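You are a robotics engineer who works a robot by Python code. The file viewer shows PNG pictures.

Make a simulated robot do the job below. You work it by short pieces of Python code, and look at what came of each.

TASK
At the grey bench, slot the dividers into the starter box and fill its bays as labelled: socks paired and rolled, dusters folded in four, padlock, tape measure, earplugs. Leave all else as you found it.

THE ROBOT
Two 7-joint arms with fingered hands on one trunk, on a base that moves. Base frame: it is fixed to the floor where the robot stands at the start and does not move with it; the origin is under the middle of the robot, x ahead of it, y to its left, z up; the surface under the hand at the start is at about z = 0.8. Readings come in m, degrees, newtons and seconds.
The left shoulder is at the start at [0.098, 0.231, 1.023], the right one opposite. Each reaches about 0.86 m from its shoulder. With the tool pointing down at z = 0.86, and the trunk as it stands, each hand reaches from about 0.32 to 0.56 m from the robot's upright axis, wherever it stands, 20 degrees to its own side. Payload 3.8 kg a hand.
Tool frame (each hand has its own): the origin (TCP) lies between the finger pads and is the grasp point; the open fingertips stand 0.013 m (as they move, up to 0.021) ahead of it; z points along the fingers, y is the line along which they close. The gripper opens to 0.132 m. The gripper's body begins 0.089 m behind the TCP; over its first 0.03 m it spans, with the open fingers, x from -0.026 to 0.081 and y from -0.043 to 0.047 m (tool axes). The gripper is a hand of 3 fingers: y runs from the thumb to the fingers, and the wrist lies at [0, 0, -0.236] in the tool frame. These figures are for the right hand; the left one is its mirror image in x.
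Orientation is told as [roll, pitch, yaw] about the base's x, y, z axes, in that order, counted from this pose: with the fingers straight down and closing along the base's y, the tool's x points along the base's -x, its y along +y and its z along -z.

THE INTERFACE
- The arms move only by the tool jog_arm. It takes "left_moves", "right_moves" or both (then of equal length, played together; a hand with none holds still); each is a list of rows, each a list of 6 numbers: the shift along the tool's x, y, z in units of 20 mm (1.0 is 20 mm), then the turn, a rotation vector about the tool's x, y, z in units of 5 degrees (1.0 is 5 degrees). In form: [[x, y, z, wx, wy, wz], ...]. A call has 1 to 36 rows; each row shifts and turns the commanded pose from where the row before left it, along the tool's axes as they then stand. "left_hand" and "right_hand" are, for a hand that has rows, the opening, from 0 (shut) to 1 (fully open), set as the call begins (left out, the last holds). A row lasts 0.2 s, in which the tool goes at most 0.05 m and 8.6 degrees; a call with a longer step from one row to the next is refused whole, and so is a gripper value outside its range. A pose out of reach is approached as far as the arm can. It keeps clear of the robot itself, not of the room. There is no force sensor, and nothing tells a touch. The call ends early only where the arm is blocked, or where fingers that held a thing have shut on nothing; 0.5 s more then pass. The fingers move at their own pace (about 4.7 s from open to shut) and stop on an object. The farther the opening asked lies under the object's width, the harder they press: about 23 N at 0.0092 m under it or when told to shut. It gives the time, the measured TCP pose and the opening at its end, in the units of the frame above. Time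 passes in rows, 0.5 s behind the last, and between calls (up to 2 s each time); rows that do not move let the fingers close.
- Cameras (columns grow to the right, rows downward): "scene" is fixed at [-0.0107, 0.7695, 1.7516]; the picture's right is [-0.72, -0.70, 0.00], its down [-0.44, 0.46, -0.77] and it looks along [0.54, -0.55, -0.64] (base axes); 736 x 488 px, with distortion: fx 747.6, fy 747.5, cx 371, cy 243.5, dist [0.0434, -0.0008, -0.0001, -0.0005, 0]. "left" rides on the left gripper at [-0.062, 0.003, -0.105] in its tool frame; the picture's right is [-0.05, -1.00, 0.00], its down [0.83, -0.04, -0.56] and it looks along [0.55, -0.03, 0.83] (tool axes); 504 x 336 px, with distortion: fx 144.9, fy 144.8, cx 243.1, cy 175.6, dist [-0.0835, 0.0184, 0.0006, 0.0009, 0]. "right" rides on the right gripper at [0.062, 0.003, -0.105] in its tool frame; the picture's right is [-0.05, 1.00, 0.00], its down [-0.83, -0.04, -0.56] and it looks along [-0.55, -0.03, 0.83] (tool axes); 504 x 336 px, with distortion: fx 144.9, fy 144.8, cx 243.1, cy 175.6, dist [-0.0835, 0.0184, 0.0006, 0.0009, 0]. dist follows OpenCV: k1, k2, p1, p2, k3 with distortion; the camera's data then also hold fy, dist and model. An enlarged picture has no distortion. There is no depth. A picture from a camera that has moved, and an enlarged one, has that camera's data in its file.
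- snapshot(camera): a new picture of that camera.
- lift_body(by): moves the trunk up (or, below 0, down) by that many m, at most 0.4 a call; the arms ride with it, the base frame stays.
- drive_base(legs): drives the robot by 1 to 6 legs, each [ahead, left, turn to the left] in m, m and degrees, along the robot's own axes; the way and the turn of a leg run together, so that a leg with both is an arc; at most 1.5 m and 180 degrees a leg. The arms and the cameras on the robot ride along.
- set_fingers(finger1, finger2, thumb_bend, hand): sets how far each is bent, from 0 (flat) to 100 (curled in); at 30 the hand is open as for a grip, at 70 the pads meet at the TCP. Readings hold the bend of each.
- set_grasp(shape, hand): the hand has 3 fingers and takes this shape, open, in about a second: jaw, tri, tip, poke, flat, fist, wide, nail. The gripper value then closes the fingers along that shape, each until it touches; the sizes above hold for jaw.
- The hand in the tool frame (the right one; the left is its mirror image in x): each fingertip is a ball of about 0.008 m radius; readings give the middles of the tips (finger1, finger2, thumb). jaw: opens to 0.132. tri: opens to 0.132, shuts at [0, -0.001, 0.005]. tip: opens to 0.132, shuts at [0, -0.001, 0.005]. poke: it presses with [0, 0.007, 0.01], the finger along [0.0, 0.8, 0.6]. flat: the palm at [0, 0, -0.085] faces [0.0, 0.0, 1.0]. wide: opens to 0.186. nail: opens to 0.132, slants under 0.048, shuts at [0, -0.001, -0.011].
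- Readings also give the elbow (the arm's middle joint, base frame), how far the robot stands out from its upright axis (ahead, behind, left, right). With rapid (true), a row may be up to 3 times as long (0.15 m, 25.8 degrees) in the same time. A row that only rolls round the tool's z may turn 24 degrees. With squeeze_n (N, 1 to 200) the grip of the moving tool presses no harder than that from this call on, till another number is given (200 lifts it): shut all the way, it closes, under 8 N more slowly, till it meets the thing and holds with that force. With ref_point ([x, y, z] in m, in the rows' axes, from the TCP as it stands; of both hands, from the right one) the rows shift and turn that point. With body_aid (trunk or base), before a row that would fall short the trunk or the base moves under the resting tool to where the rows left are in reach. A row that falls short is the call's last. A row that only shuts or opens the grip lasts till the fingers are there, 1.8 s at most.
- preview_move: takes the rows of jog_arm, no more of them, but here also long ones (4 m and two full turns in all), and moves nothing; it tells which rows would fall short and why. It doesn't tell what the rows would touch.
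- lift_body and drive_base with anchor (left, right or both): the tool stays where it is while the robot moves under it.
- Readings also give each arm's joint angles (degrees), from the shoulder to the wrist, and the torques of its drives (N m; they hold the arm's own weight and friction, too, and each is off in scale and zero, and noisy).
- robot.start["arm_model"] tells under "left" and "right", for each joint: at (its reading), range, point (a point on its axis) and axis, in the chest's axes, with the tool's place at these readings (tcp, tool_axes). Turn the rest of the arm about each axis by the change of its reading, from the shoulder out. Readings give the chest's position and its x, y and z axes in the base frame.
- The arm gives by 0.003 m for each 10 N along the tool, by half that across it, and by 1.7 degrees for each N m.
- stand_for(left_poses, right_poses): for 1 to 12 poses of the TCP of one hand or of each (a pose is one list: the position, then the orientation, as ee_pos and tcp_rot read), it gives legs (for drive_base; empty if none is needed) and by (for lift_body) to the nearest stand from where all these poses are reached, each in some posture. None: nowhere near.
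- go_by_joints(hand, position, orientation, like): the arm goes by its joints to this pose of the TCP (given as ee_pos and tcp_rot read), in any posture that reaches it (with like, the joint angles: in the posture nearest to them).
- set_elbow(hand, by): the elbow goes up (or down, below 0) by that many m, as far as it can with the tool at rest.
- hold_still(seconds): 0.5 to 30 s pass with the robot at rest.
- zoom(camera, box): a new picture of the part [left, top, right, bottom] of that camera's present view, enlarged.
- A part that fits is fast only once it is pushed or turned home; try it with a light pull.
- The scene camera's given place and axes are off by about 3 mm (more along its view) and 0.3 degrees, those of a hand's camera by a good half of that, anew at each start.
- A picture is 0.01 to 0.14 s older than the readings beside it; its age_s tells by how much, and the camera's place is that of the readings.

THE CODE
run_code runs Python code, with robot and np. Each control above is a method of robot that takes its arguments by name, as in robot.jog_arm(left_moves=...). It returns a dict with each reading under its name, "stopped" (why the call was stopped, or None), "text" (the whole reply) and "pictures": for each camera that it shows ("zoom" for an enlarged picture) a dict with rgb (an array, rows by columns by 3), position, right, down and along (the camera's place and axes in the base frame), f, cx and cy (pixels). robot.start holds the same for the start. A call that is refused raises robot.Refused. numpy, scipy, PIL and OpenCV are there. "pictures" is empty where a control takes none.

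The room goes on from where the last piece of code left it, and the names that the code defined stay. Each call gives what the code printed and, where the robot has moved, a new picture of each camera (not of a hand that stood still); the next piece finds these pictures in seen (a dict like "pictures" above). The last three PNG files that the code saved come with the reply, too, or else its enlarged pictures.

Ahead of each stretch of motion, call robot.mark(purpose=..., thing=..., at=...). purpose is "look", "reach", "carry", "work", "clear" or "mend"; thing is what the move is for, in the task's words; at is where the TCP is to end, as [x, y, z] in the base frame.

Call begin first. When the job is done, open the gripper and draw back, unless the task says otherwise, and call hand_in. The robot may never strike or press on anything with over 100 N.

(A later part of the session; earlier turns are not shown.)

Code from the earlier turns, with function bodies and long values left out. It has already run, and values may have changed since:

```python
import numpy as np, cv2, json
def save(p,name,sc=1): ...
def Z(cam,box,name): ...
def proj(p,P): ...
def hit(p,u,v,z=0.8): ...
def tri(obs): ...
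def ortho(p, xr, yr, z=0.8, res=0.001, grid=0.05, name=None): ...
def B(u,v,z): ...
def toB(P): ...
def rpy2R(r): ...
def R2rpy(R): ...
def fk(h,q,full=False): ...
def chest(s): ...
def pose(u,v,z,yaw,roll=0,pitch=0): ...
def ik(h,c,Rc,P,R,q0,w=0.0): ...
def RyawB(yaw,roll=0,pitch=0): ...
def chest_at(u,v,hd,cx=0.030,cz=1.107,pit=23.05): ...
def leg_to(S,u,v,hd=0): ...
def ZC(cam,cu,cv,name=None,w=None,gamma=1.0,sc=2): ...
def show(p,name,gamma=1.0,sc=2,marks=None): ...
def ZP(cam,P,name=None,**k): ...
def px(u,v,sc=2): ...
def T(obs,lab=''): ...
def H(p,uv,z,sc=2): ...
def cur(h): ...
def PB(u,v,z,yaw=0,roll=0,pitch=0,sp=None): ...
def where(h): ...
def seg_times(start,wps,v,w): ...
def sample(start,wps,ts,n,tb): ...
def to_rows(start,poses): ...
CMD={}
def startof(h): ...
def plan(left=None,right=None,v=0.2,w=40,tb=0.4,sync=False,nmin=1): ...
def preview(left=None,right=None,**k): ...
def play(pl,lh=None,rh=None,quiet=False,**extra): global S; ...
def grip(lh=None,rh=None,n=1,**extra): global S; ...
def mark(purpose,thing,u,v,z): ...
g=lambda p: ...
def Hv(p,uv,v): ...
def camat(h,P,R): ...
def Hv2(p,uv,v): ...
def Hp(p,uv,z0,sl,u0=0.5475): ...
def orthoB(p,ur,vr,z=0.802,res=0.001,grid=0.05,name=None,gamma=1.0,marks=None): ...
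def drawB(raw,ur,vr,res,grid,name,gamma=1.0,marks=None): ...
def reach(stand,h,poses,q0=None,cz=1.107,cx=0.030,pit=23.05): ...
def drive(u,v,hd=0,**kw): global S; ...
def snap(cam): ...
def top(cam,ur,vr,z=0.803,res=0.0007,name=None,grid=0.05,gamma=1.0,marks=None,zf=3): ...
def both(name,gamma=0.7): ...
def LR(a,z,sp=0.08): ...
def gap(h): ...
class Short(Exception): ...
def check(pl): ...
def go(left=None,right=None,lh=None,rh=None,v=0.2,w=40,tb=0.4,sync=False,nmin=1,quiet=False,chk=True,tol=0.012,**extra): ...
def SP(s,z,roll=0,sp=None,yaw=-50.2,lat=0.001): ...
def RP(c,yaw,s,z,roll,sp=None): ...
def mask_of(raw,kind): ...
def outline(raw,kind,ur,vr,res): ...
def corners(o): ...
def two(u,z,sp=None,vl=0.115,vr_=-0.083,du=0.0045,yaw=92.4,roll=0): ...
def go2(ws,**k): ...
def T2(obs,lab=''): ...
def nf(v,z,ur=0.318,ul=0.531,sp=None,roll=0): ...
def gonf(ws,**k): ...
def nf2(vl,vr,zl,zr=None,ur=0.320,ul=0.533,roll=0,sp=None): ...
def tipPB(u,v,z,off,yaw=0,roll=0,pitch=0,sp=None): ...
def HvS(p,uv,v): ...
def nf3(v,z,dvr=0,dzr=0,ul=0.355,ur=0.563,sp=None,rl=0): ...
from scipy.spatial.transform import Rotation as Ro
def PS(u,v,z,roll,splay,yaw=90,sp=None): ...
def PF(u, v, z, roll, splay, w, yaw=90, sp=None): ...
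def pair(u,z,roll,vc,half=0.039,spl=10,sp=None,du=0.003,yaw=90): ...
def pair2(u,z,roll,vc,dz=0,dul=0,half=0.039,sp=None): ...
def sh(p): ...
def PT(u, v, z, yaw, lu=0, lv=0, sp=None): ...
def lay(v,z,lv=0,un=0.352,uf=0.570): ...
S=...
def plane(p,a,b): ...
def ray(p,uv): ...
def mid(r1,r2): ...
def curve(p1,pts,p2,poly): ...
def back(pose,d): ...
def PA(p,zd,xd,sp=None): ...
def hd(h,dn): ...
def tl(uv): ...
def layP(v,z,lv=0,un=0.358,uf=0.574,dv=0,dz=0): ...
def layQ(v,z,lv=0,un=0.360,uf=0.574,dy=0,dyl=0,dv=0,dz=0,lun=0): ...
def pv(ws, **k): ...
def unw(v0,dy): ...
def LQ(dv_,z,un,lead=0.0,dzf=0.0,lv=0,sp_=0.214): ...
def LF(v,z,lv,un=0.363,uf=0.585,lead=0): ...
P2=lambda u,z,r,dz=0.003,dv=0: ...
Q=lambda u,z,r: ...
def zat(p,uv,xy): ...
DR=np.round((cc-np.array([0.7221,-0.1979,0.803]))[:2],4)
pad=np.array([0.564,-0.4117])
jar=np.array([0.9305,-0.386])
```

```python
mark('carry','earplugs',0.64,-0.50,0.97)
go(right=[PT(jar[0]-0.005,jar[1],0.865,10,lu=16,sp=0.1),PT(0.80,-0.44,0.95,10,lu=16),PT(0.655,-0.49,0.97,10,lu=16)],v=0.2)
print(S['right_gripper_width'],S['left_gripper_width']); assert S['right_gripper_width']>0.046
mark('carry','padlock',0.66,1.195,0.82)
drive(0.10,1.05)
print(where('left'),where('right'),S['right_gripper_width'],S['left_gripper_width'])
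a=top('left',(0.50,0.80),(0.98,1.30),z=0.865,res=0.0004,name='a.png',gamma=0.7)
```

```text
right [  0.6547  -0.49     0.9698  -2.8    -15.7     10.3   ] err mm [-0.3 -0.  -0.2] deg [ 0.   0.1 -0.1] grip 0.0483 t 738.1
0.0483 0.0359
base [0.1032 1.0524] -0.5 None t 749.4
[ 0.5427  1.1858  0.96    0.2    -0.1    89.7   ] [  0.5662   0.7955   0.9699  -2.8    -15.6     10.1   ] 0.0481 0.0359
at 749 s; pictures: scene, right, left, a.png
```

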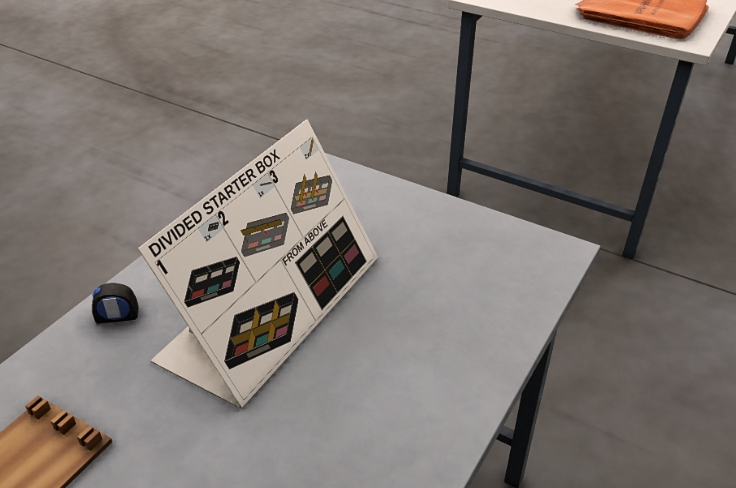

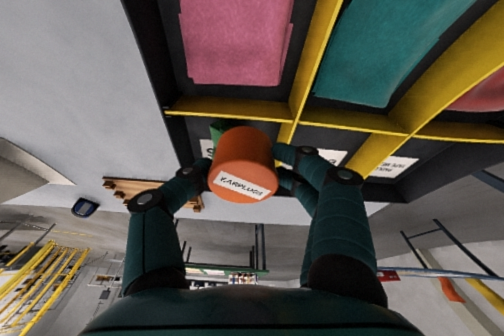

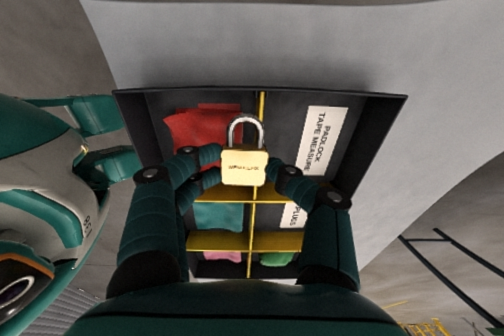

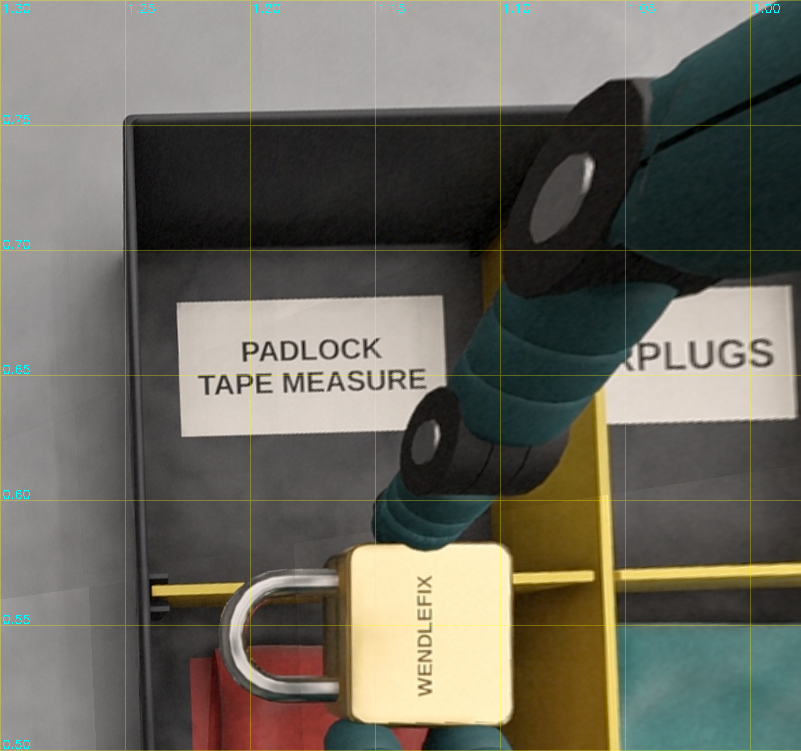

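```python
mark('carry','padlock',0.659,1.184,0.819)
go(left=[PT(0.63,1.184,0.935,91),PT(0.659,1.184,0.89,91),PT(0.659,1.184,0.835,91,sp=0.1),PT(0.659,1.184,0.819,91,sp=0.04)],v=0.15,tb=0.25)
print(S['left_gripper_width'],S['left_joint torques'])
pl=ZP('left',B(0.659,1.19,0.812),'a.png',w=260,gamma=0.7)
```

```text
left [ 0.6601  1.1843  0.8191  0.1     0.     91.3   ] err mm [1.1 0.3 0.1] deg [-0.   0.1  0.3] grip 0.0359 t 751.9
0.0359 [15.23, 2.92, 6.14, -1.98, 0.03, 0.07, 0.13]
at 752 s; pictures: scene, left, a.png
```

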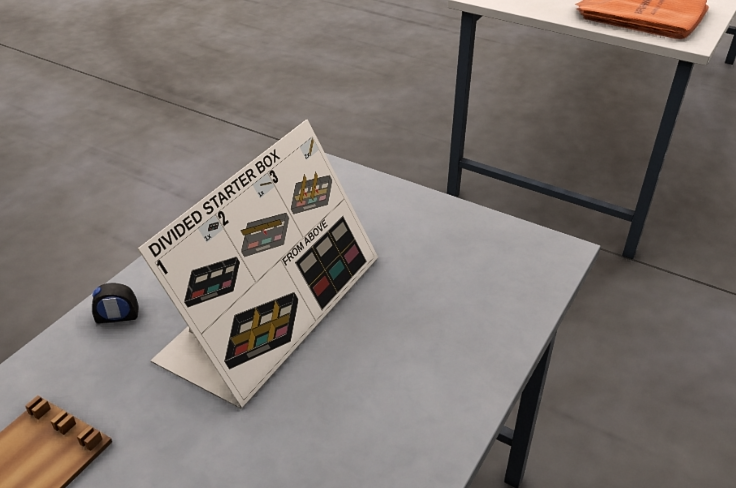

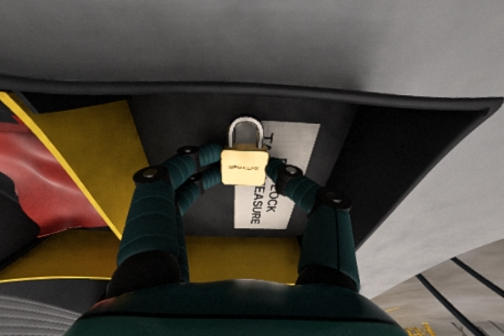

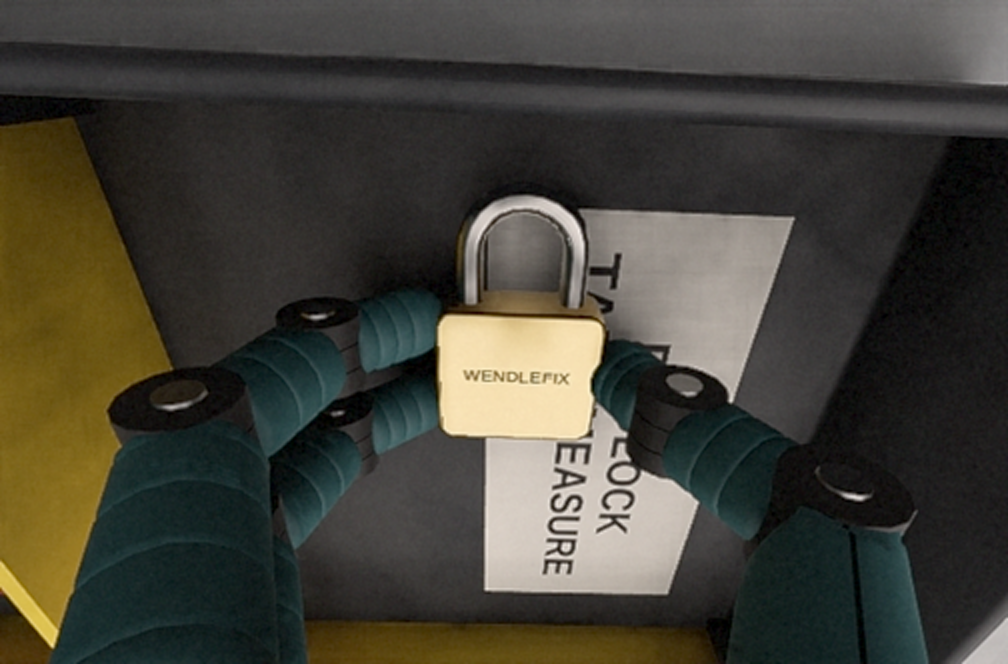

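```python
mark('clear','padlock',0.53,1.40,1.0)
go(left=[PT(0.659,1.184,0.818,91)],v=0.02,tb=0.05,lh=0.38,nmin=4)
go(left=[PT(0.659,1.184,0.89,91,sp=0.12),PT(0.62,1.25,0.97,86),PT(0.525,1.405,1.0,76,lu=5)],v=0.2,lh=0.42)
tape=np.array([1.042,0.190])+np.array([DR[0]-0.0044,DR[1]-0.0129])
G=PT(*tape,0.845,39,lu=14,lv=8); G0=PT(tape[0]-0.02,tape[1]+0.012,0.92,39,lu=14,lv=8)
for st in[(0.25,0.34,-35),(0.24,0.36,-40),(0.22,0.36,-45)]:
    print(st,reach(st,'left',[G0,G]))
r=robot.stand_for(left_poses=[[float(x) for x in np.r_[g_[0],R2rpy(g_[1])]] for g_ in(G0,G)]); print(r['text'])
```

```text
left [ 0.6599  1.1841  0.8183  0.1     0.1    91.2   ] err mm [0.9 0.1 0.3] deg [-0.1  0.1  0.2] grip 0.0508 t 753.8
left [ 0.5251  1.405   0.9995 -4.8    -1.     76.    ] err mm [ 0.1  0.  -0.5] deg [-0.2  0.1 -0.1] grip 0.0559 t 757.0
(0.25, 0.34, -35) [(13, 3, [109, 60, -83, 60, 90, -72, -170]), (20, 5, [105, 55, -88, 54, 90, -63, -170])]
(0.24, 0.36, -40) [(13, 3, [108, 65, -82, 59, 90, -72, -170]), (20, 4, [103, 59, -86, 53, 90, -63, -170])]
(0.22, 0.36, -45) [(16, 4, [105, 72, -81, 62, 90, -71, -170]), (22, 5, [100, 66, -85, 55, 90, -62, -170])]
legs: [[0.225, -1.05, 0.0], [0.0, 0.0, -30.0]]
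by: 0.0
at 757 s; pictures: scene, left
```

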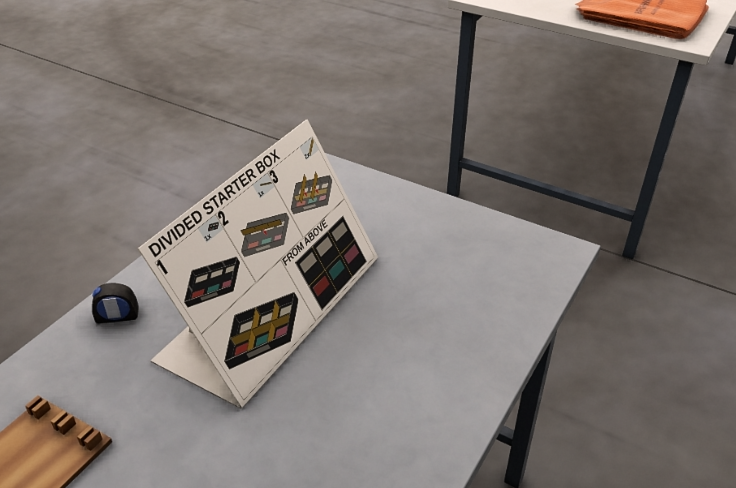

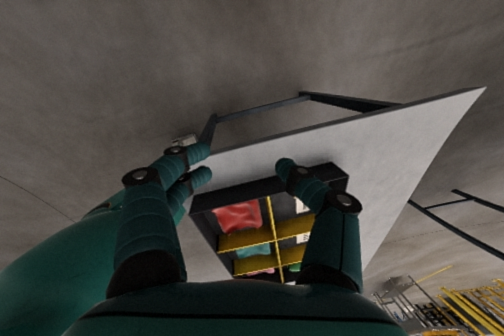

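```python
G=PT(*tape,0.845,219,lu=14,lv=8); G0=PT(tape[0]-0.02,tape[1]+0.012,0.92,219,lu=14,lv=8)
print(reach((0.25,0.37,-38),'left',[G0,G],q0=[110,60,-85,60,90,-70,0]))
mark('reach','tape measure',tape[0],tape[1],0.845)
drive(0.25,0.37,-38)
print(where('left'),where('right'),S['right_gripper_width'])
L=snap('left'); show(L,'a.png',0.8)
zt=ZP('left',B(*tape,0.83),'b.png',w=84,gamma=0.6)
```

```text
[(0, 0, [110, 57, -83, 48, 94, -74, 2]), (0, 0, [104, 46, -83, 29, 95, -68, -7])]
base [0.2533 0.3791] -37.3 None t 762.9
[ 0.8003  0.4077  0.9998 -4.8    -1.     39.2   ] [  0.4681  -0.1051   0.9698  -2.8    -15.6    -26.8   ] 0.0475
at 763 s; pictures: scene, right, left, a.png, b.png
```

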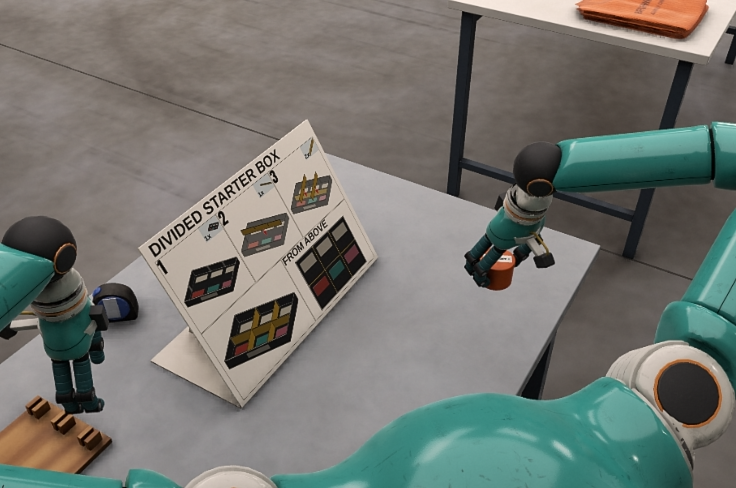

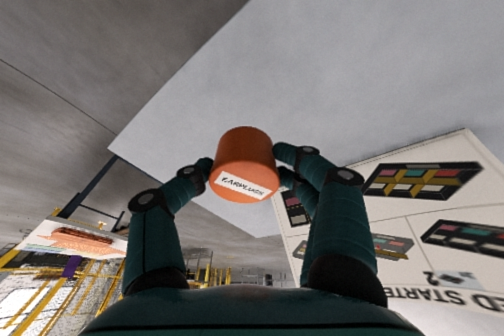

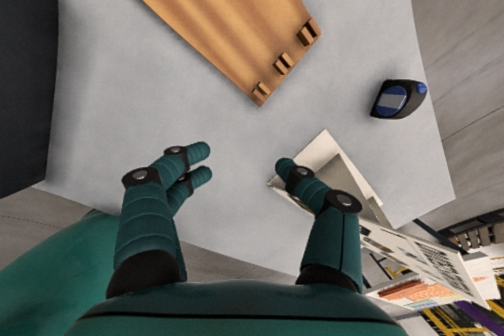

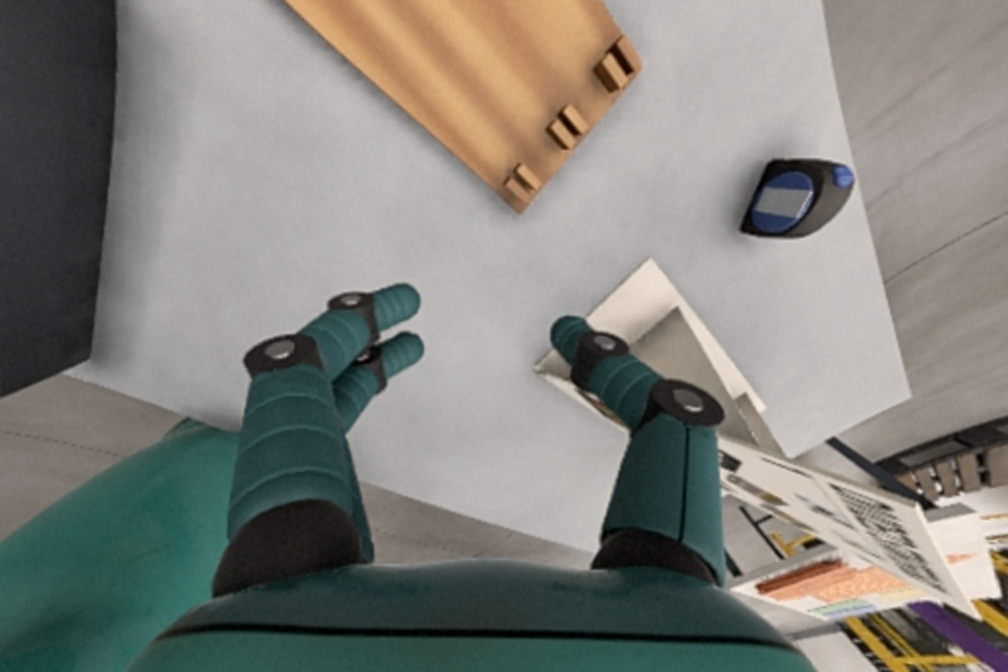

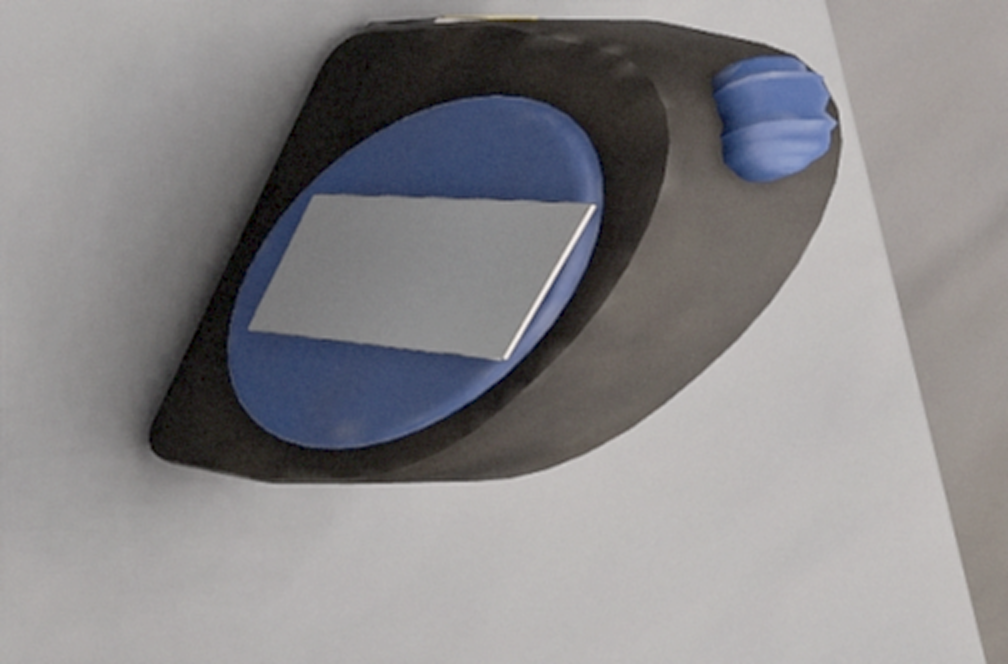

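```python
a,b=H(zt,(345,28),0.8),H(zt,(146,452),0.8); ang=np.degrees(np.arctan2(*(a-b)[1::-1])); print(a,b,np.linalg.norm(a-b),ang)
ft=H(L,(650,258),0.8); print('foot',ft,'front corner',H(L,(533,368),0.8))
d0=ft[:2]-np.array([0.9159,0.2369]); print(d0)
n=np.array([np.sin(np.radians(ang)),-np.cos(np.radians(ang))]); tape=(a+b)[:2]/2+n*0.016; print('tape',tape)
corner=np.r_[np.array([0.879,0.2345])+d0,1.06]
def clear(q=None):
    P,R=cur('left'); wr=toB(P-R[:,2]*0.236); el=toB(np.array(S['left_elbow']))
    ts=np.linspace(0,1,30)[:,None]; pts=el+(wr-el)*ts
    ed=corner+np.linspace(0,1,30)[:,None]*np.array([0,-0.42,0]); ed2=corner+np.linspace(0,1,30)[:,None]*np.array([-0.154,0,-0.26])
    E=np.vstack([ed,ed2]); print('elbow',el.round(3),'wrist',wr.round(3),'forearm axis to card',np.linalg.norm(pts[:,None]-E[None],axis=2).min().round(3))
clear()
Lw=[PT(0.90,0.42,0.98,120,lu=10,lv=4),PT(0.995,0.345,0.955,195,lu=14,lv=8),PT(tape[0]-0.025,tape[1]+0.07,0.935,ang+180,lu=14,lv=10)]
preview(left=Lw+[PT(*tape,0.845,ang+180,lu=14,lv=10)])
```

```text
[1.0615 0.2358 0.8   ] [1.0095 0.1889 0.8   ] 0.07002436717881587 42.07852706389804
foot [0.9184 0.2445 0.8   ] front corner [0.7291 0.2381 0.8   ]
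[0.0025 0.0076]
tape [1.0462 0.2005]
elbow [0.699 0.707 1.229] wrist [0.785 0.42  1.235] forearm axis to card 0.268
28 every row is in reach
left fingertips at the last pose, as now bent (base frame): [[0.998, 0.394, 0.849], [1.012, 0.414, 0.851], [0.949, 0.446, 0.83]]
at 763 s; pictures: scene
```

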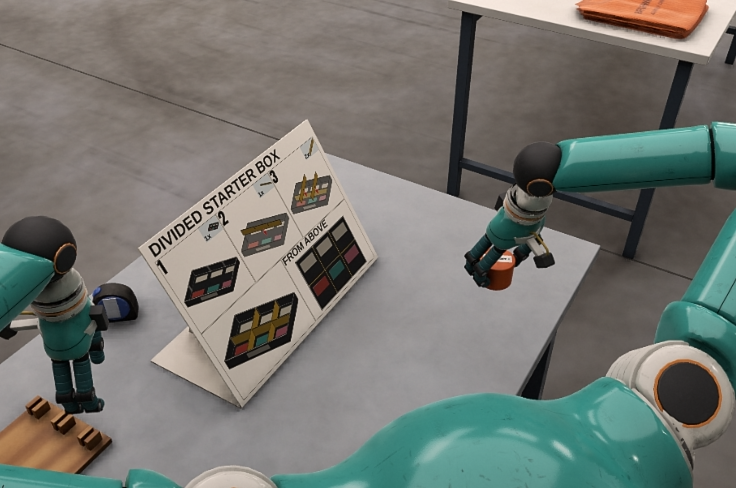

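```python
Lw=[PT(0.90,0.42,0.98,120,lu=10,lv=4),PT(1.0,0.35,0.955,192,lu=11,lv=8),PT(tape[0]-0.012,tape[1]+0.04,0.92,ang+180,lu=12,lv=10)]
go(left=Lw,v=0.18,w=41,lh=0.5)
clear()
a=top('left',(0.98,1.12),(0.13,0.27),z=0.855,res=0.00015,name='a.png',gamma=0.6,grid=0.01)
zs=ZP('scene',B(0.93,0.24,1.0),'b.png',w=330,gamma=0.8)
```

```text
left [   1.0342    0.2404    0.9197   15.5       2.2    -138.6   ] err mm [-0.1 -0.  -0.3] deg [-0.2  0.   0.1] grip 0.0651 t 768.7
elbow [0.771 0.484 1.196] wrist [0.986 0.282 1.147] forearm axis to card 0.138
at 769 s; pictures: scene, left, a.png, b.png
```

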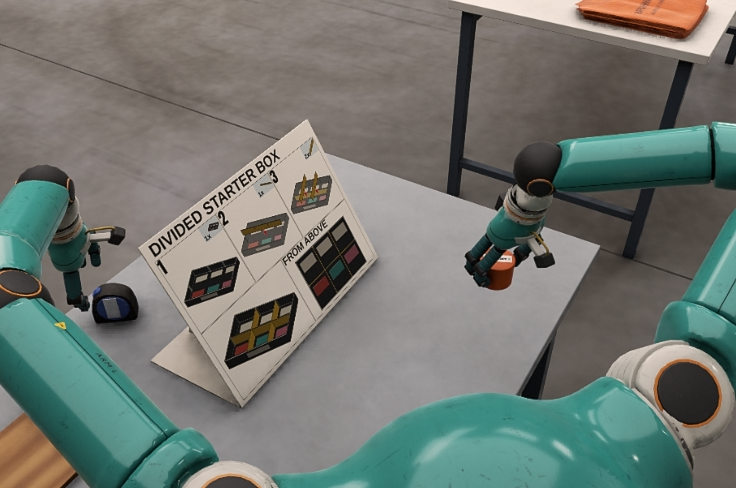

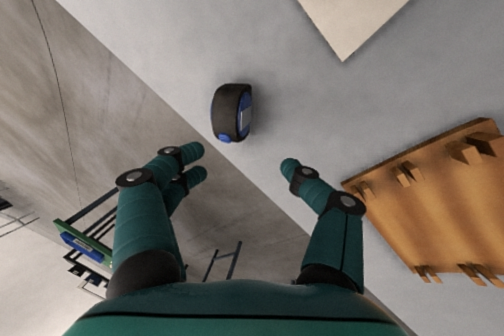

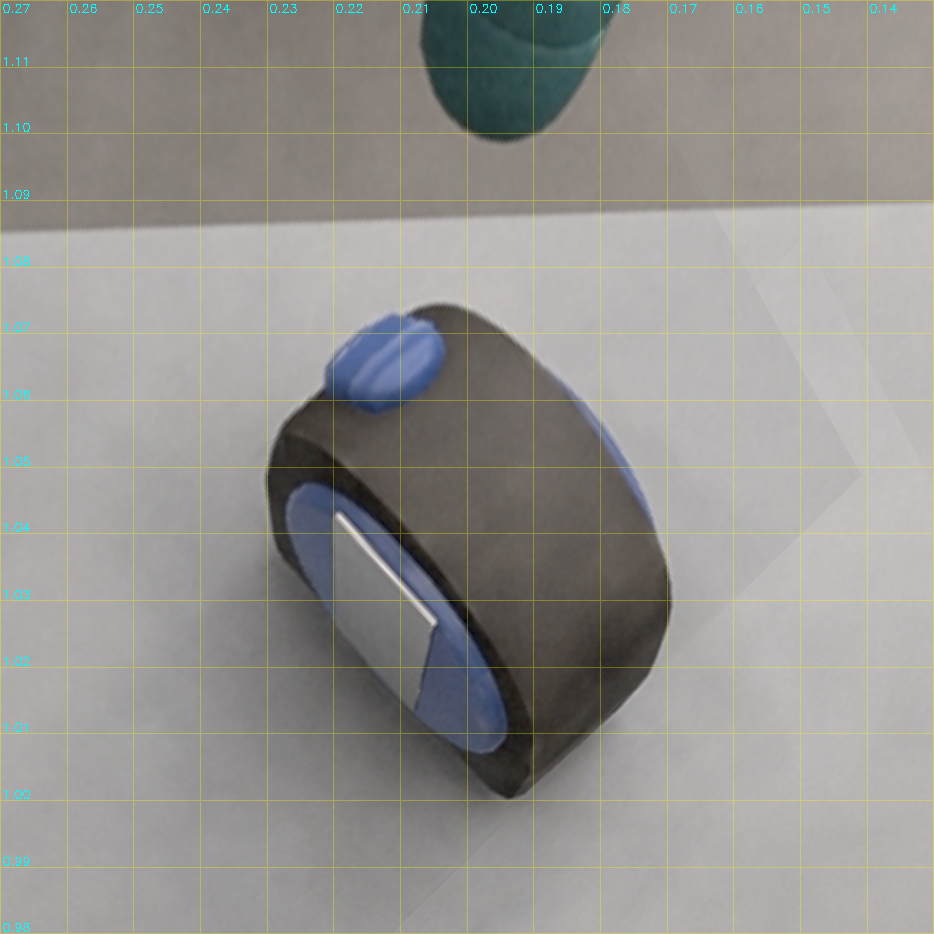

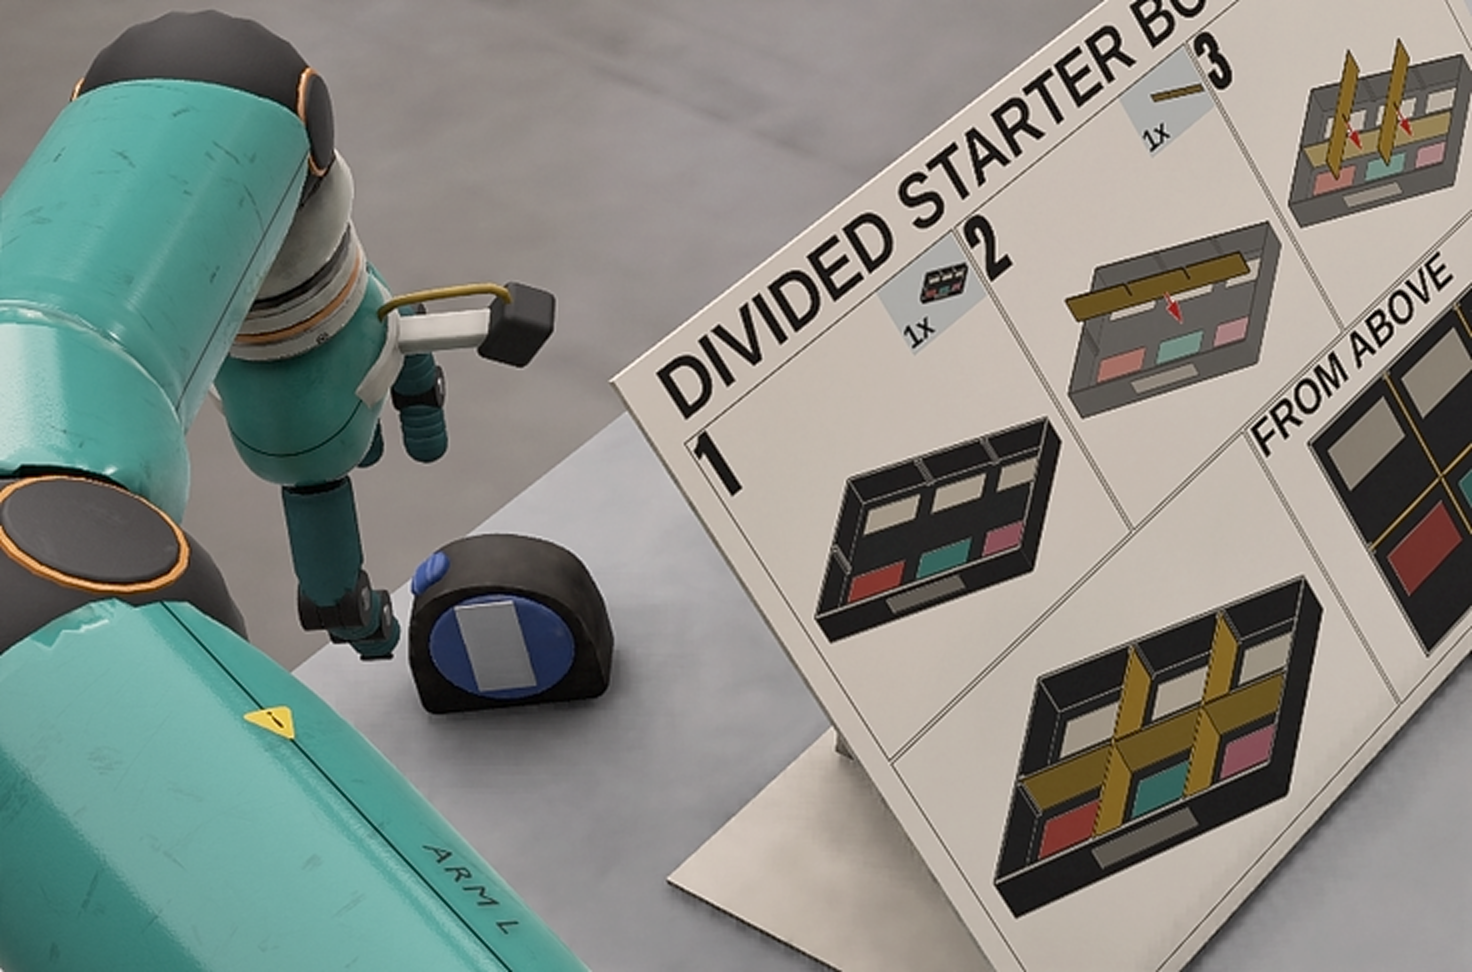

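```python
tape=np.array([1.046,0.199]); TY=ang+180
G=PT(*tape,0.843,TY,lu=12,lv=10)
go(left=[back(G,0.048),(G[0],G[1],0.06)],v=0.1,tb=0.2)
clear()
pl=ZP('left',B(*tape,0.84),'a.png',w=220,gamma=0.6)
assert abs(where('left')[2]-0.843)<0.003
grip(lh=0.2)
print(S['left_fingertips'])
pl=ZP('left',B(*tape,0.84),'b.png',w=220,gamma=0.6)
```

```text
left [   1.0453    0.1991    0.8432   15.5       2.1    -138.7   ] err mm [-0.7  0.1  0.2] deg [-0.2  0.1 -0. ] grip 0.0651 t 770.7
elbow [0.768 0.422 1.129] wrist [0.997 0.241 1.07 ] forearm axis to card 0.077
left [   1.0453    0.1993    0.8431   15.4       2.2    -138.6   ] grip 0.0313 [61.0, 61.0, 61.0] None
[[-0.0115, 0.0226, 0.0052], [0.0122, 0.023, 0.0055], [-0.0001, -0.0218, 0.0037]]
at 772 s; pictures: scene, left, a.png, b.png
```

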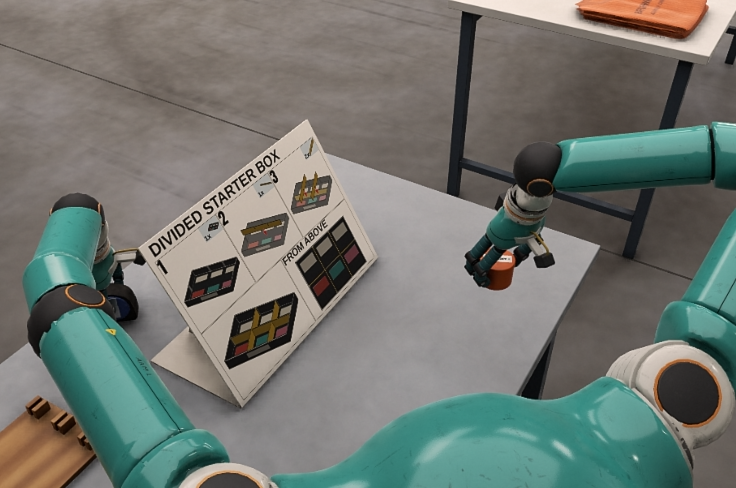

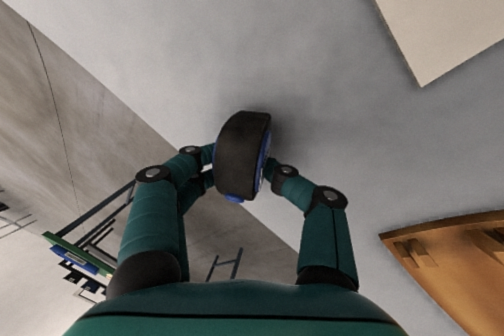

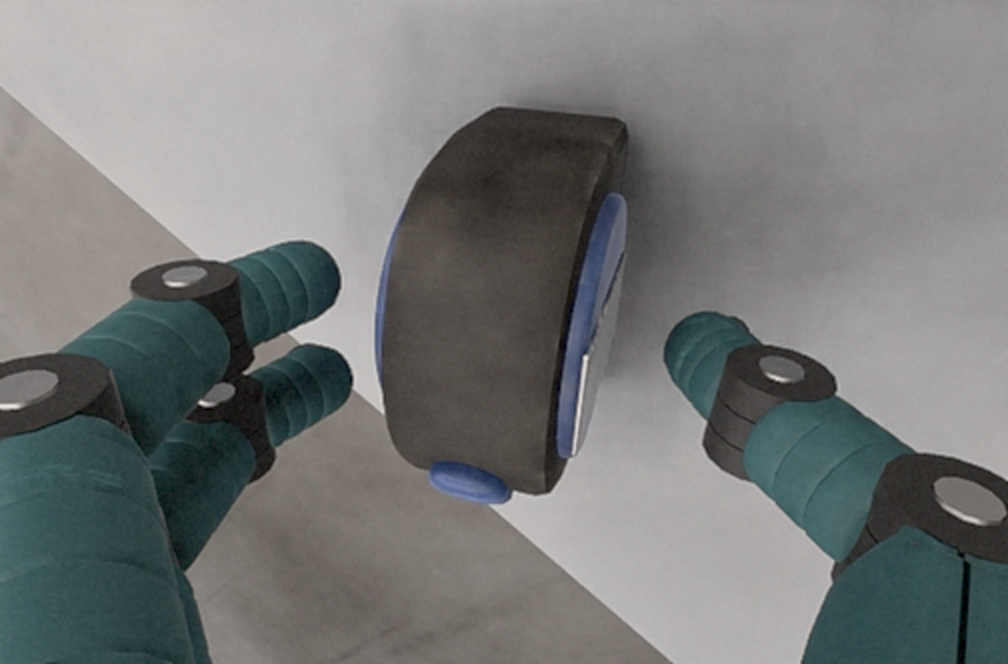

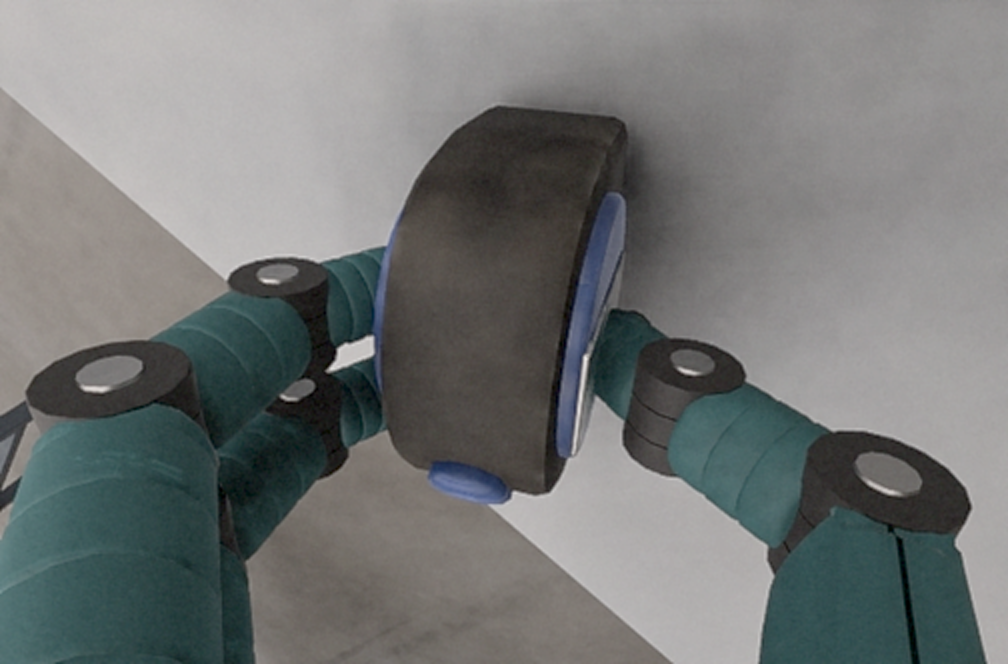

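```python
print(where('left'),where('right'),gap('left'),gap('right'))
print(CMD.keys() if isinstance(CMD,dict) else type(CMD))
```

```text
[   1.0453    0.1993    0.8431   15.4       2.2    -138.6   ] [  0.468   -0.1056   0.9696  -2.8    -15.6    -26.8   ] [0.0444 0.0448] [0.0637 0.0661]
dict_keys(['left'])
at 772 s; pictures: none, as the robot has not moved
```

```python
from PIL import Image
for c in('left','right','scene'):
    p=snap(c); im=Image.fromarray(np.asarray(p['rgb']).astype(np.uint8)); im=im.resize((im.width*2,im.height*2),Image.LANCZOS) if c!='scene' else im; im.save(f'now_{c}.png')
print(S['text'])
```

```text
t: 772.2
left_ee_pos: [0.9759, 0.4242, 0.8431]
left_tcp_rot: [15.4, 2.2, -125.9]
left_gripper_width: 0.0313
left_shape: jaw
left_bend: [61.0, 61.0, 61.0]
left_fingertips: [[-0.0115, 0.0226, 0.0052], [0.0122, 0.023, 0.0055], [-0.0001, -0.0218, 0.0037]]
left_joint angles: [109.8, 48.4, -107.0, 35.6, 119.2, -60.4, -5.2]
left_joint torques: [17.55, 4.55, 4.39, -3.04, -0.01, 0.28, 0.11]
left_elbow: [0.656, 0.5809, 1.1289]
right_ee_pos: [0.4798, -0.0001, 0.9696]
right_tcp_rot: [-2.8, -15.6, -14.1]
right_gripper_width: 0.0475
right_shape: jaw
right_bend: [56.0, 55.0, 56.0]
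right_fingertips: [[0.0113, 0.0318, 0.0055], [-0.0121, 0.0342, 0.0055], [-0.0003, -0.0319, 0.0038]]
right_joint angles: [146.2, 88.7, -117.4, 126.5, 95.6, -66.7, -37.8]
right_joint torques: [10.63, -2.19, 5.87, -1.6, -0.29, 0.06, -0.05]
right_elbow: [0.163, -0.1079, 1.2651]
left joints allow a turn about the tool's z of: [170.0, -180.0]
trunk travel left (down, up): [-0.408, 0.074]
robot x, y, heading: [0.1638, 0.4253, -24.6]
stands out: [0.79, 0.28, 0.42, 0.56]
chest position: [0.1937, 0.4133, 1.1089]
chest axes: [[0.8385, -0.3832, -0.3874], [0.4157, 0.9095, 0.0], [0.3524, -0.161, 0.9219]]
at 772 s; pictures: now_left.png, now_right.png, now_scene.png
```

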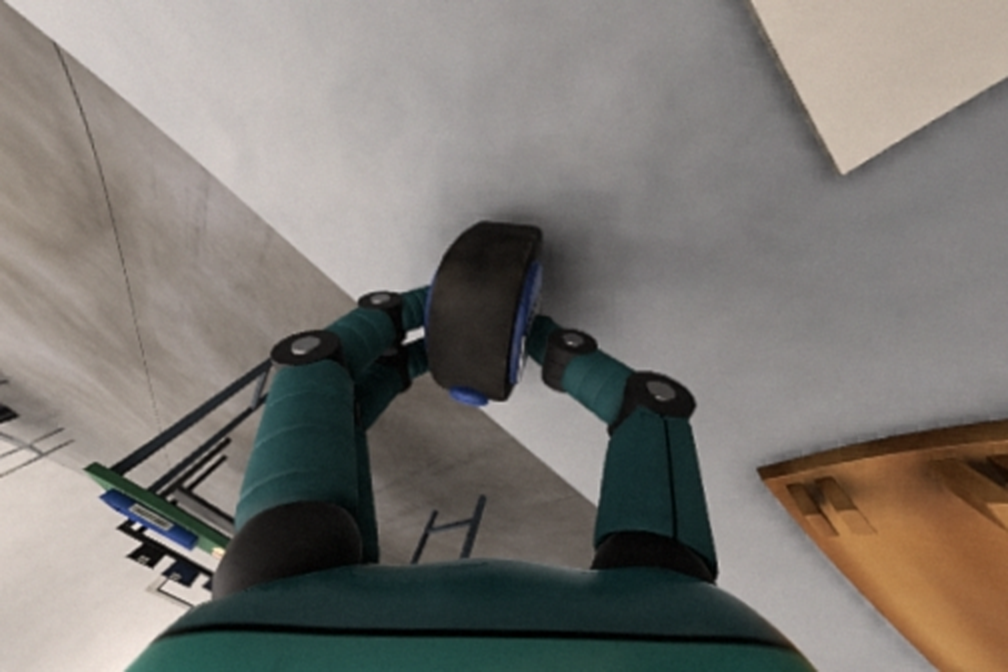

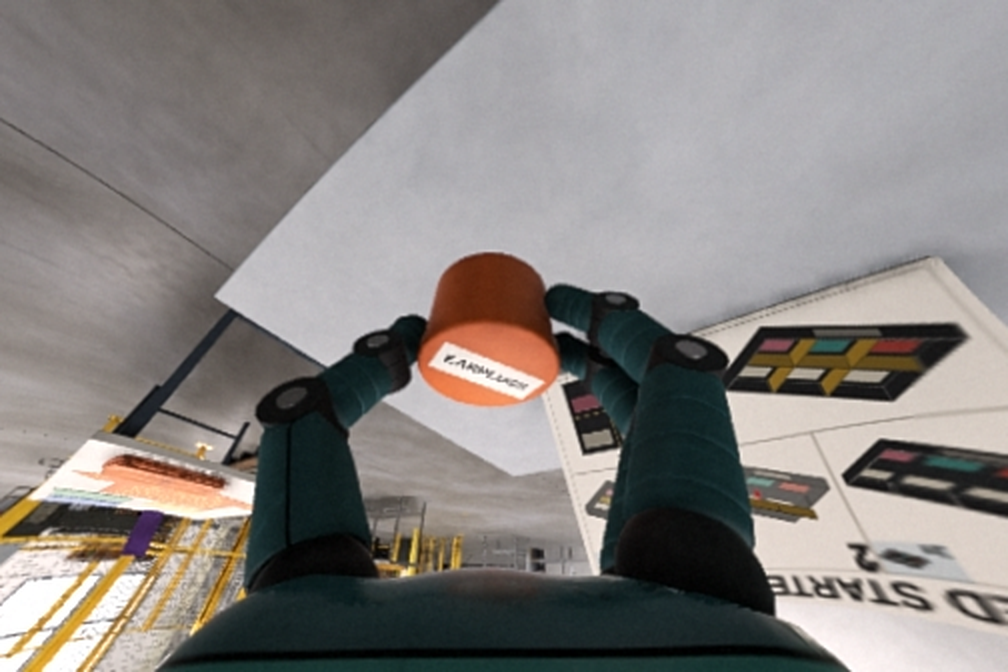

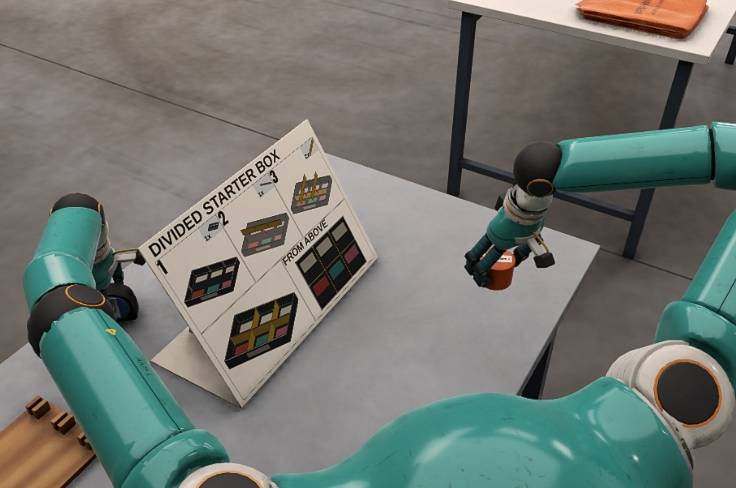

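```python
def rotz(pose,deg,u,v,z):
    Rz=Ro.from_euler('z',deg,degrees=True).as_matrix()
    return (B(u,v,z),Rz@pose[1],None)
path=[back(G,0.048),PT(1.034,0.24,0.925,TY,lu=12,lv=10),PT(1.0,0.35,0.96,TY,lu=12,lv=10),rotz(G,3,0.90,0.42,0.985),rotz(G,8,0.80,0.41,1.0)]
print(reach((0.253,0.379,-37.3),'left',path))
preview(left=path)
```

```text
[(0, 0, [116, 54, -108, 44, 117, -63, -1]), (0, 0, [120, 62, -109, 53, 116, -64, 0]), (0, 0, [127, 84, -110, 79, 109, -66, 4]), (0, 0, [134, 106, -106, 109, 99, -74, 19]), (0, 0, [139, 111, -102, 129, 98, -81, 42])]
14 every row is in reach
left fingertips at the last pose, as now bent (base frame): [[0.705, 0.554, 1.001], [0.716, 0.575, 1.002], [0.672, 0.586, 0.992]]
at 772 s; pictures: scene
```

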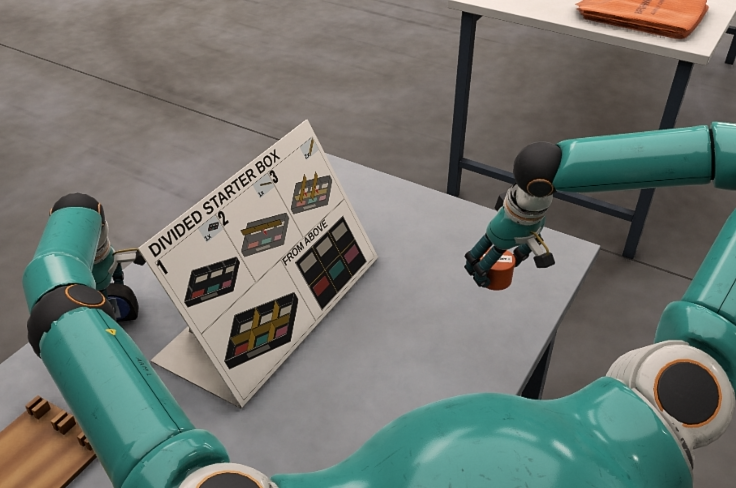

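```python
path=[back(G,0.048),PT(1.034,0.24,0.925,TY,lu=12,lv=10),PT(1.0,0.35,0.96,TY,lu=12,lv=10),rotz(G,3,0.90,0.42,0.975),rotz(G,8,0.82,0.42,0.975)]
mark('carry','tape measure',0.82,0.42,0.975)
grip(lh=0.15)
go(left=path,v=0.16); clear()
```

```text
left [   1.045     0.1997    0.8433   15.4       2.2    -138.6   ] grip 0.03 [61.0, 61.0, 61.0] None
left [   0.8199    0.4213    0.9753   15.4       2.2    -130.9   ] err mm [-0.1  1.3  0.3] deg [-0.1  0.1 -0.2] grip 0.0297 t 776.3
elbow [0.677 0.742 1.21 ] wrist [0.767 0.456 1.203] forearm axis to card 0.281
at 776 s; pictures: scene, left
```

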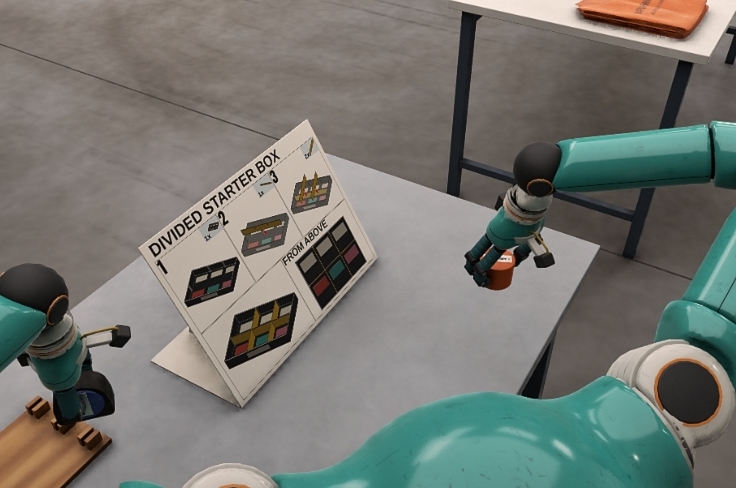

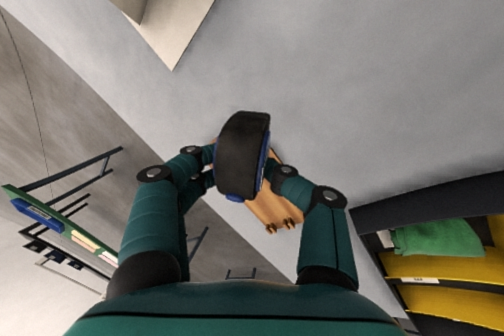

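```python
def arcsim(u1,v1,h1,n=11):
    leg=leg_to(S,u1,v1,h1); print('leg',np.round(leg,3))
    x,y,h=S['robot x, y, heading']; b0=toB(np.r_[x,y,0])[:2]; h0=np.radians(h-12.7)
    R2=lambda a:np.array([[np.cos(a),-np.sin(a)],[np.sin(a),np.cos(a)]])
    rel={k:R2(-h0)@(toB(np.array(S[k]))[:2]-b0) for k in('left_ee_pos','right_ee_pos','left_elbow','right_elbow')}
    print({k:v.round(3) for k,v in rel.items()})
    p=b0.copy(); N=200; out=[]
    for i in range(N+1):
        a=h0+np.radians(leg[2])*i/N
        if i%(N//10)==0: print(p.round(3),round(np.degrees(a),1),[ (p+R2(a)@v).round(3).tolist() for v in rel.values()])
        p=p+R2(a+np.radians(leg[2])/N/2)@np.array(leg[:2])/N
arcsim(0.10,1.05,0)
GT=lambda u,v,z,yaw=270: rotz(G,yaw-TY,u,v,z)
for st in((0.10,1.05,0),(0.12,1.04,0),(0.10,1.08,0)):
    print(st)
    print(reach(st,'left',[GT(0.659,1.115,0.96),GT(0.659,1.115,0.847)]))
    print(reach(st,'right',[PT(0.66,0.967,0.96,10,lu=16),PT(0.66,0.967,0.828,10,lu=16)]))
```

```text
leg [-0.366  0.597 37.3  ]
{'left_ee_pos': array([0.425, 0.377]), 'right_ee_pos': array([ 0.465, -0.255]), 'left_elbow': array([0.117, 0.545]), 'right_elbow': array([ 0.221, -0.485])}
[0.253 0.379] -37.3 [[0.82, 0.421], [0.468, -0.106], [0.677, 0.742], [0.135, -0.141]]
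[0.258 0.449] -33.6 [[0.821, 0.528], [0.504, -0.021], [0.657, 0.838], [0.174, -0.078]]
[0.258 0.519] -29.8 [[0.815, 0.634], [0.534, 0.066], [0.631, 0.933], [0.209, -0.012]]
[0.254 0.589] -26.1 [[0.802, 0.74], [0.559, 0.155], [0.599, 1.027], [0.239, 0.056]]
[0.245 0.658] -22.4 [[0.782, 0.845], [0.578, 0.245], [0.561, 1.118], [0.265, 0.125]]
[0.232 0.727] -18.6 [[0.755, 0.948], [0.59, 0.337], [0.517, 1.206], [0.286, 0.197]]
[0.214 0.795] -14.9 [[0.722, 1.05], [0.597, 0.429], [0.467, 1.291], [0.303, 0.269]]
[0.192 0.861] -11.2 [[0.682, 1.149], [0.598, 0.521], [0.412, 1.373], [0.315, 0.342]]
[0.165 0.926] -7.5 [[0.636, 1.245], [0.593, 0.613], [0.352, 1.451], [0.322, 0.416]]
[0.135 0.989] -3.7 [[0.583, 1.338], [0.582, 0.704], [0.287, 1.525], [0.324, 0.491]]
[0.1  1.05] 0.0 [[0.525, 1.427], [0.565, 0.795], [0.217, 1.595], [0.321, 0.565]]
(0.1, 1.05, 0)
[(0, 0, [134, 49, -100, 96, 98, -72, 71]), (0, 0, [124, 45, -105, 96, 87, -62, 78])]
[(0, 0, [139, 52, -109, 98, 102, -64, -30]), (0, 0, [127, 46, -115, 98, 88, -52, -20])]
(0.12, 1.04, 0)
[(0, 0, [135, 52, -101, 101, 98, -71, 74]), (0, 0, [125, 47, -106, 102, 85, -62, 82])]
[(0, 0, [141, 52, -109, 102, 102, -63, -26]), (0, 0, [128, 45, -115, 102, 86, -53, -15])]
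(0.1, 1.08, 0)
[(0, 0, [134, 44, -100, 92, 99, -72, 72]), (0, 0, [125, 40, -105, 93, 89, -63, 79])]
[(0, 0, [139, 57, -110, 101, 102, -63, -32]), (0, 0, [127, 51, -115, 101, 87, -52, -22])]
at 776 s; pictures: none, as the robot has not moved
```

```python
arcsim(0.10,1.07,-10)
st=(0.10,1.07,-10)
print(reach(st,'left',[GT(0.659,1.115,0.96),GT(0.659,1.115,0.847)]))
GE=lambda u,v,z,dy=0: rotz(PT(0,0,0,10,lu=16),dy,u,v,z)
for dy in(0,-10): print(reach(st,'right',[GE(0.66,0.967,0.96,dy),GE(0.66,0.967,0.828,dy)]))
print({k:(v['range']) for k,v in enumerate(robot.start['arm_model']['left']['joints'])} if 'joints' in robot.start['arm_model']['left'] else robot.start['arm_model']['left'])
```

```text
leg [-0.422  0.577 27.3  ]
{'left_ee_pos': array([0.425, 0.377]), 'right_ee_pos': array([ 0.465, -0.255]), 'left_elbow': array([0.117, 0.545]), 'right_elbow': array([ 0.221, -0.485])}
[0.253 0.379] -37.3 [[0.82, 0.421], [0.468, -0.106], [0.677, 0.742], [0.135, -0.141]]
[0.253 0.45 ] -34.6 [[0.817, 0.52], [0.491, -0.023], [0.659, 0.833], [0.16, -0.075]]
[0.249 0.522] -31.8 [[0.809, 0.618], [0.509, 0.06], [0.636, 0.923], [0.181, -0.007]]
[0.242 0.593] -29.1 [[0.797, 0.715], [0.524, 0.144], [0.61, 1.012], [0.2, 0.061]]
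[0.232 0.664] -26.4 [[0.78, 0.812], [0.535, 0.228], [0.579, 1.1], [0.214, 0.131]]
[0.218 0.734] -23.6 [[0.759, 0.909], [0.541, 0.314], [0.544, 1.186], [0.226, 0.2]]
[0.201 0.803] -20.9 [[0.733, 1.003], [0.544, 0.399], [0.505, 1.27], [0.234, 0.271]]
[0.18  0.871] -18.2 [[0.702, 1.097], [0.542, 0.484], [0.462, 1.353], [0.239, 0.342]]
[0.157 0.939] -15.5 [[0.667, 1.189], [0.537, 0.569], [0.415, 1.433], [0.241, 0.412]]
[0.13  1.005] -12.7 [[0.628, 1.279], [0.527, 0.654], [0.364, 1.511], [0.239, 0.483]]
[0.1  1.07] -10.0 [[0.584, 1.368], [0.513, 0.738], [0.31, 1.586], [0.234, 0.554]]
[(0, 0, [134, 60, -103, 104, 97, -73, 78]), (0, 0, [124, 56, -107, 105, 84, -63, 86])]
[(0, 0, [138, 41, -105, 88, 105, -64, -39]), (0, 0, [127, 35, -111, 88, 93, -52, -30])]
[(0, 0, [139, 39, -106, 87, 105, -66, -28]), (0, 0, [128, 33, -112, 87, 94, -54, -20])]
{'at': [155.56, 76.68, -91.85, 101.63, -57.51, 100.39, -31.62], 'range': [[-66.0, 170.0], [-23.0, 147.0], [-147.0, 147.0], [2.0, 144.0], [-164.0, 164.0], [-115.0, 115.0], [-172.0, 172.0]], 'point': [[0.02, 0.1739, 0.0], [0.0284, 0.2314, 0.0372], [0.0488, 0.2978, 0.1046], [0.1076, 0.4317, 0.279], [0.1479, 0.3677, 0.344], [0.2158, 0.1985, 0.4318], [0.2452, 0.198, 0.3853]], 'axis': [[0.0, -0.9553, -0.2955], [-0.9104, -0.1223, 0.3953], [-0.21, -0.6865, -0.6961], [0.8984, 0.1454, -0.4145], [-0.3355, 0.8362, -0.4339], [0.7217, 0.5242, 0.4521], [-0.535, 0.0079, 0.8448]], 'slides': [False, False, False, False, False, False, False], 'tcp': [0.3422, 0.1966, 0.2321], 'tool_axes': [[-0.8448, 0.0001, -0.535], [0.0043, 1.0, -0.0066], [0.535, -0.0079, -0.8448]]}
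at 776 s; pictures: none, as the robot has not moved
```

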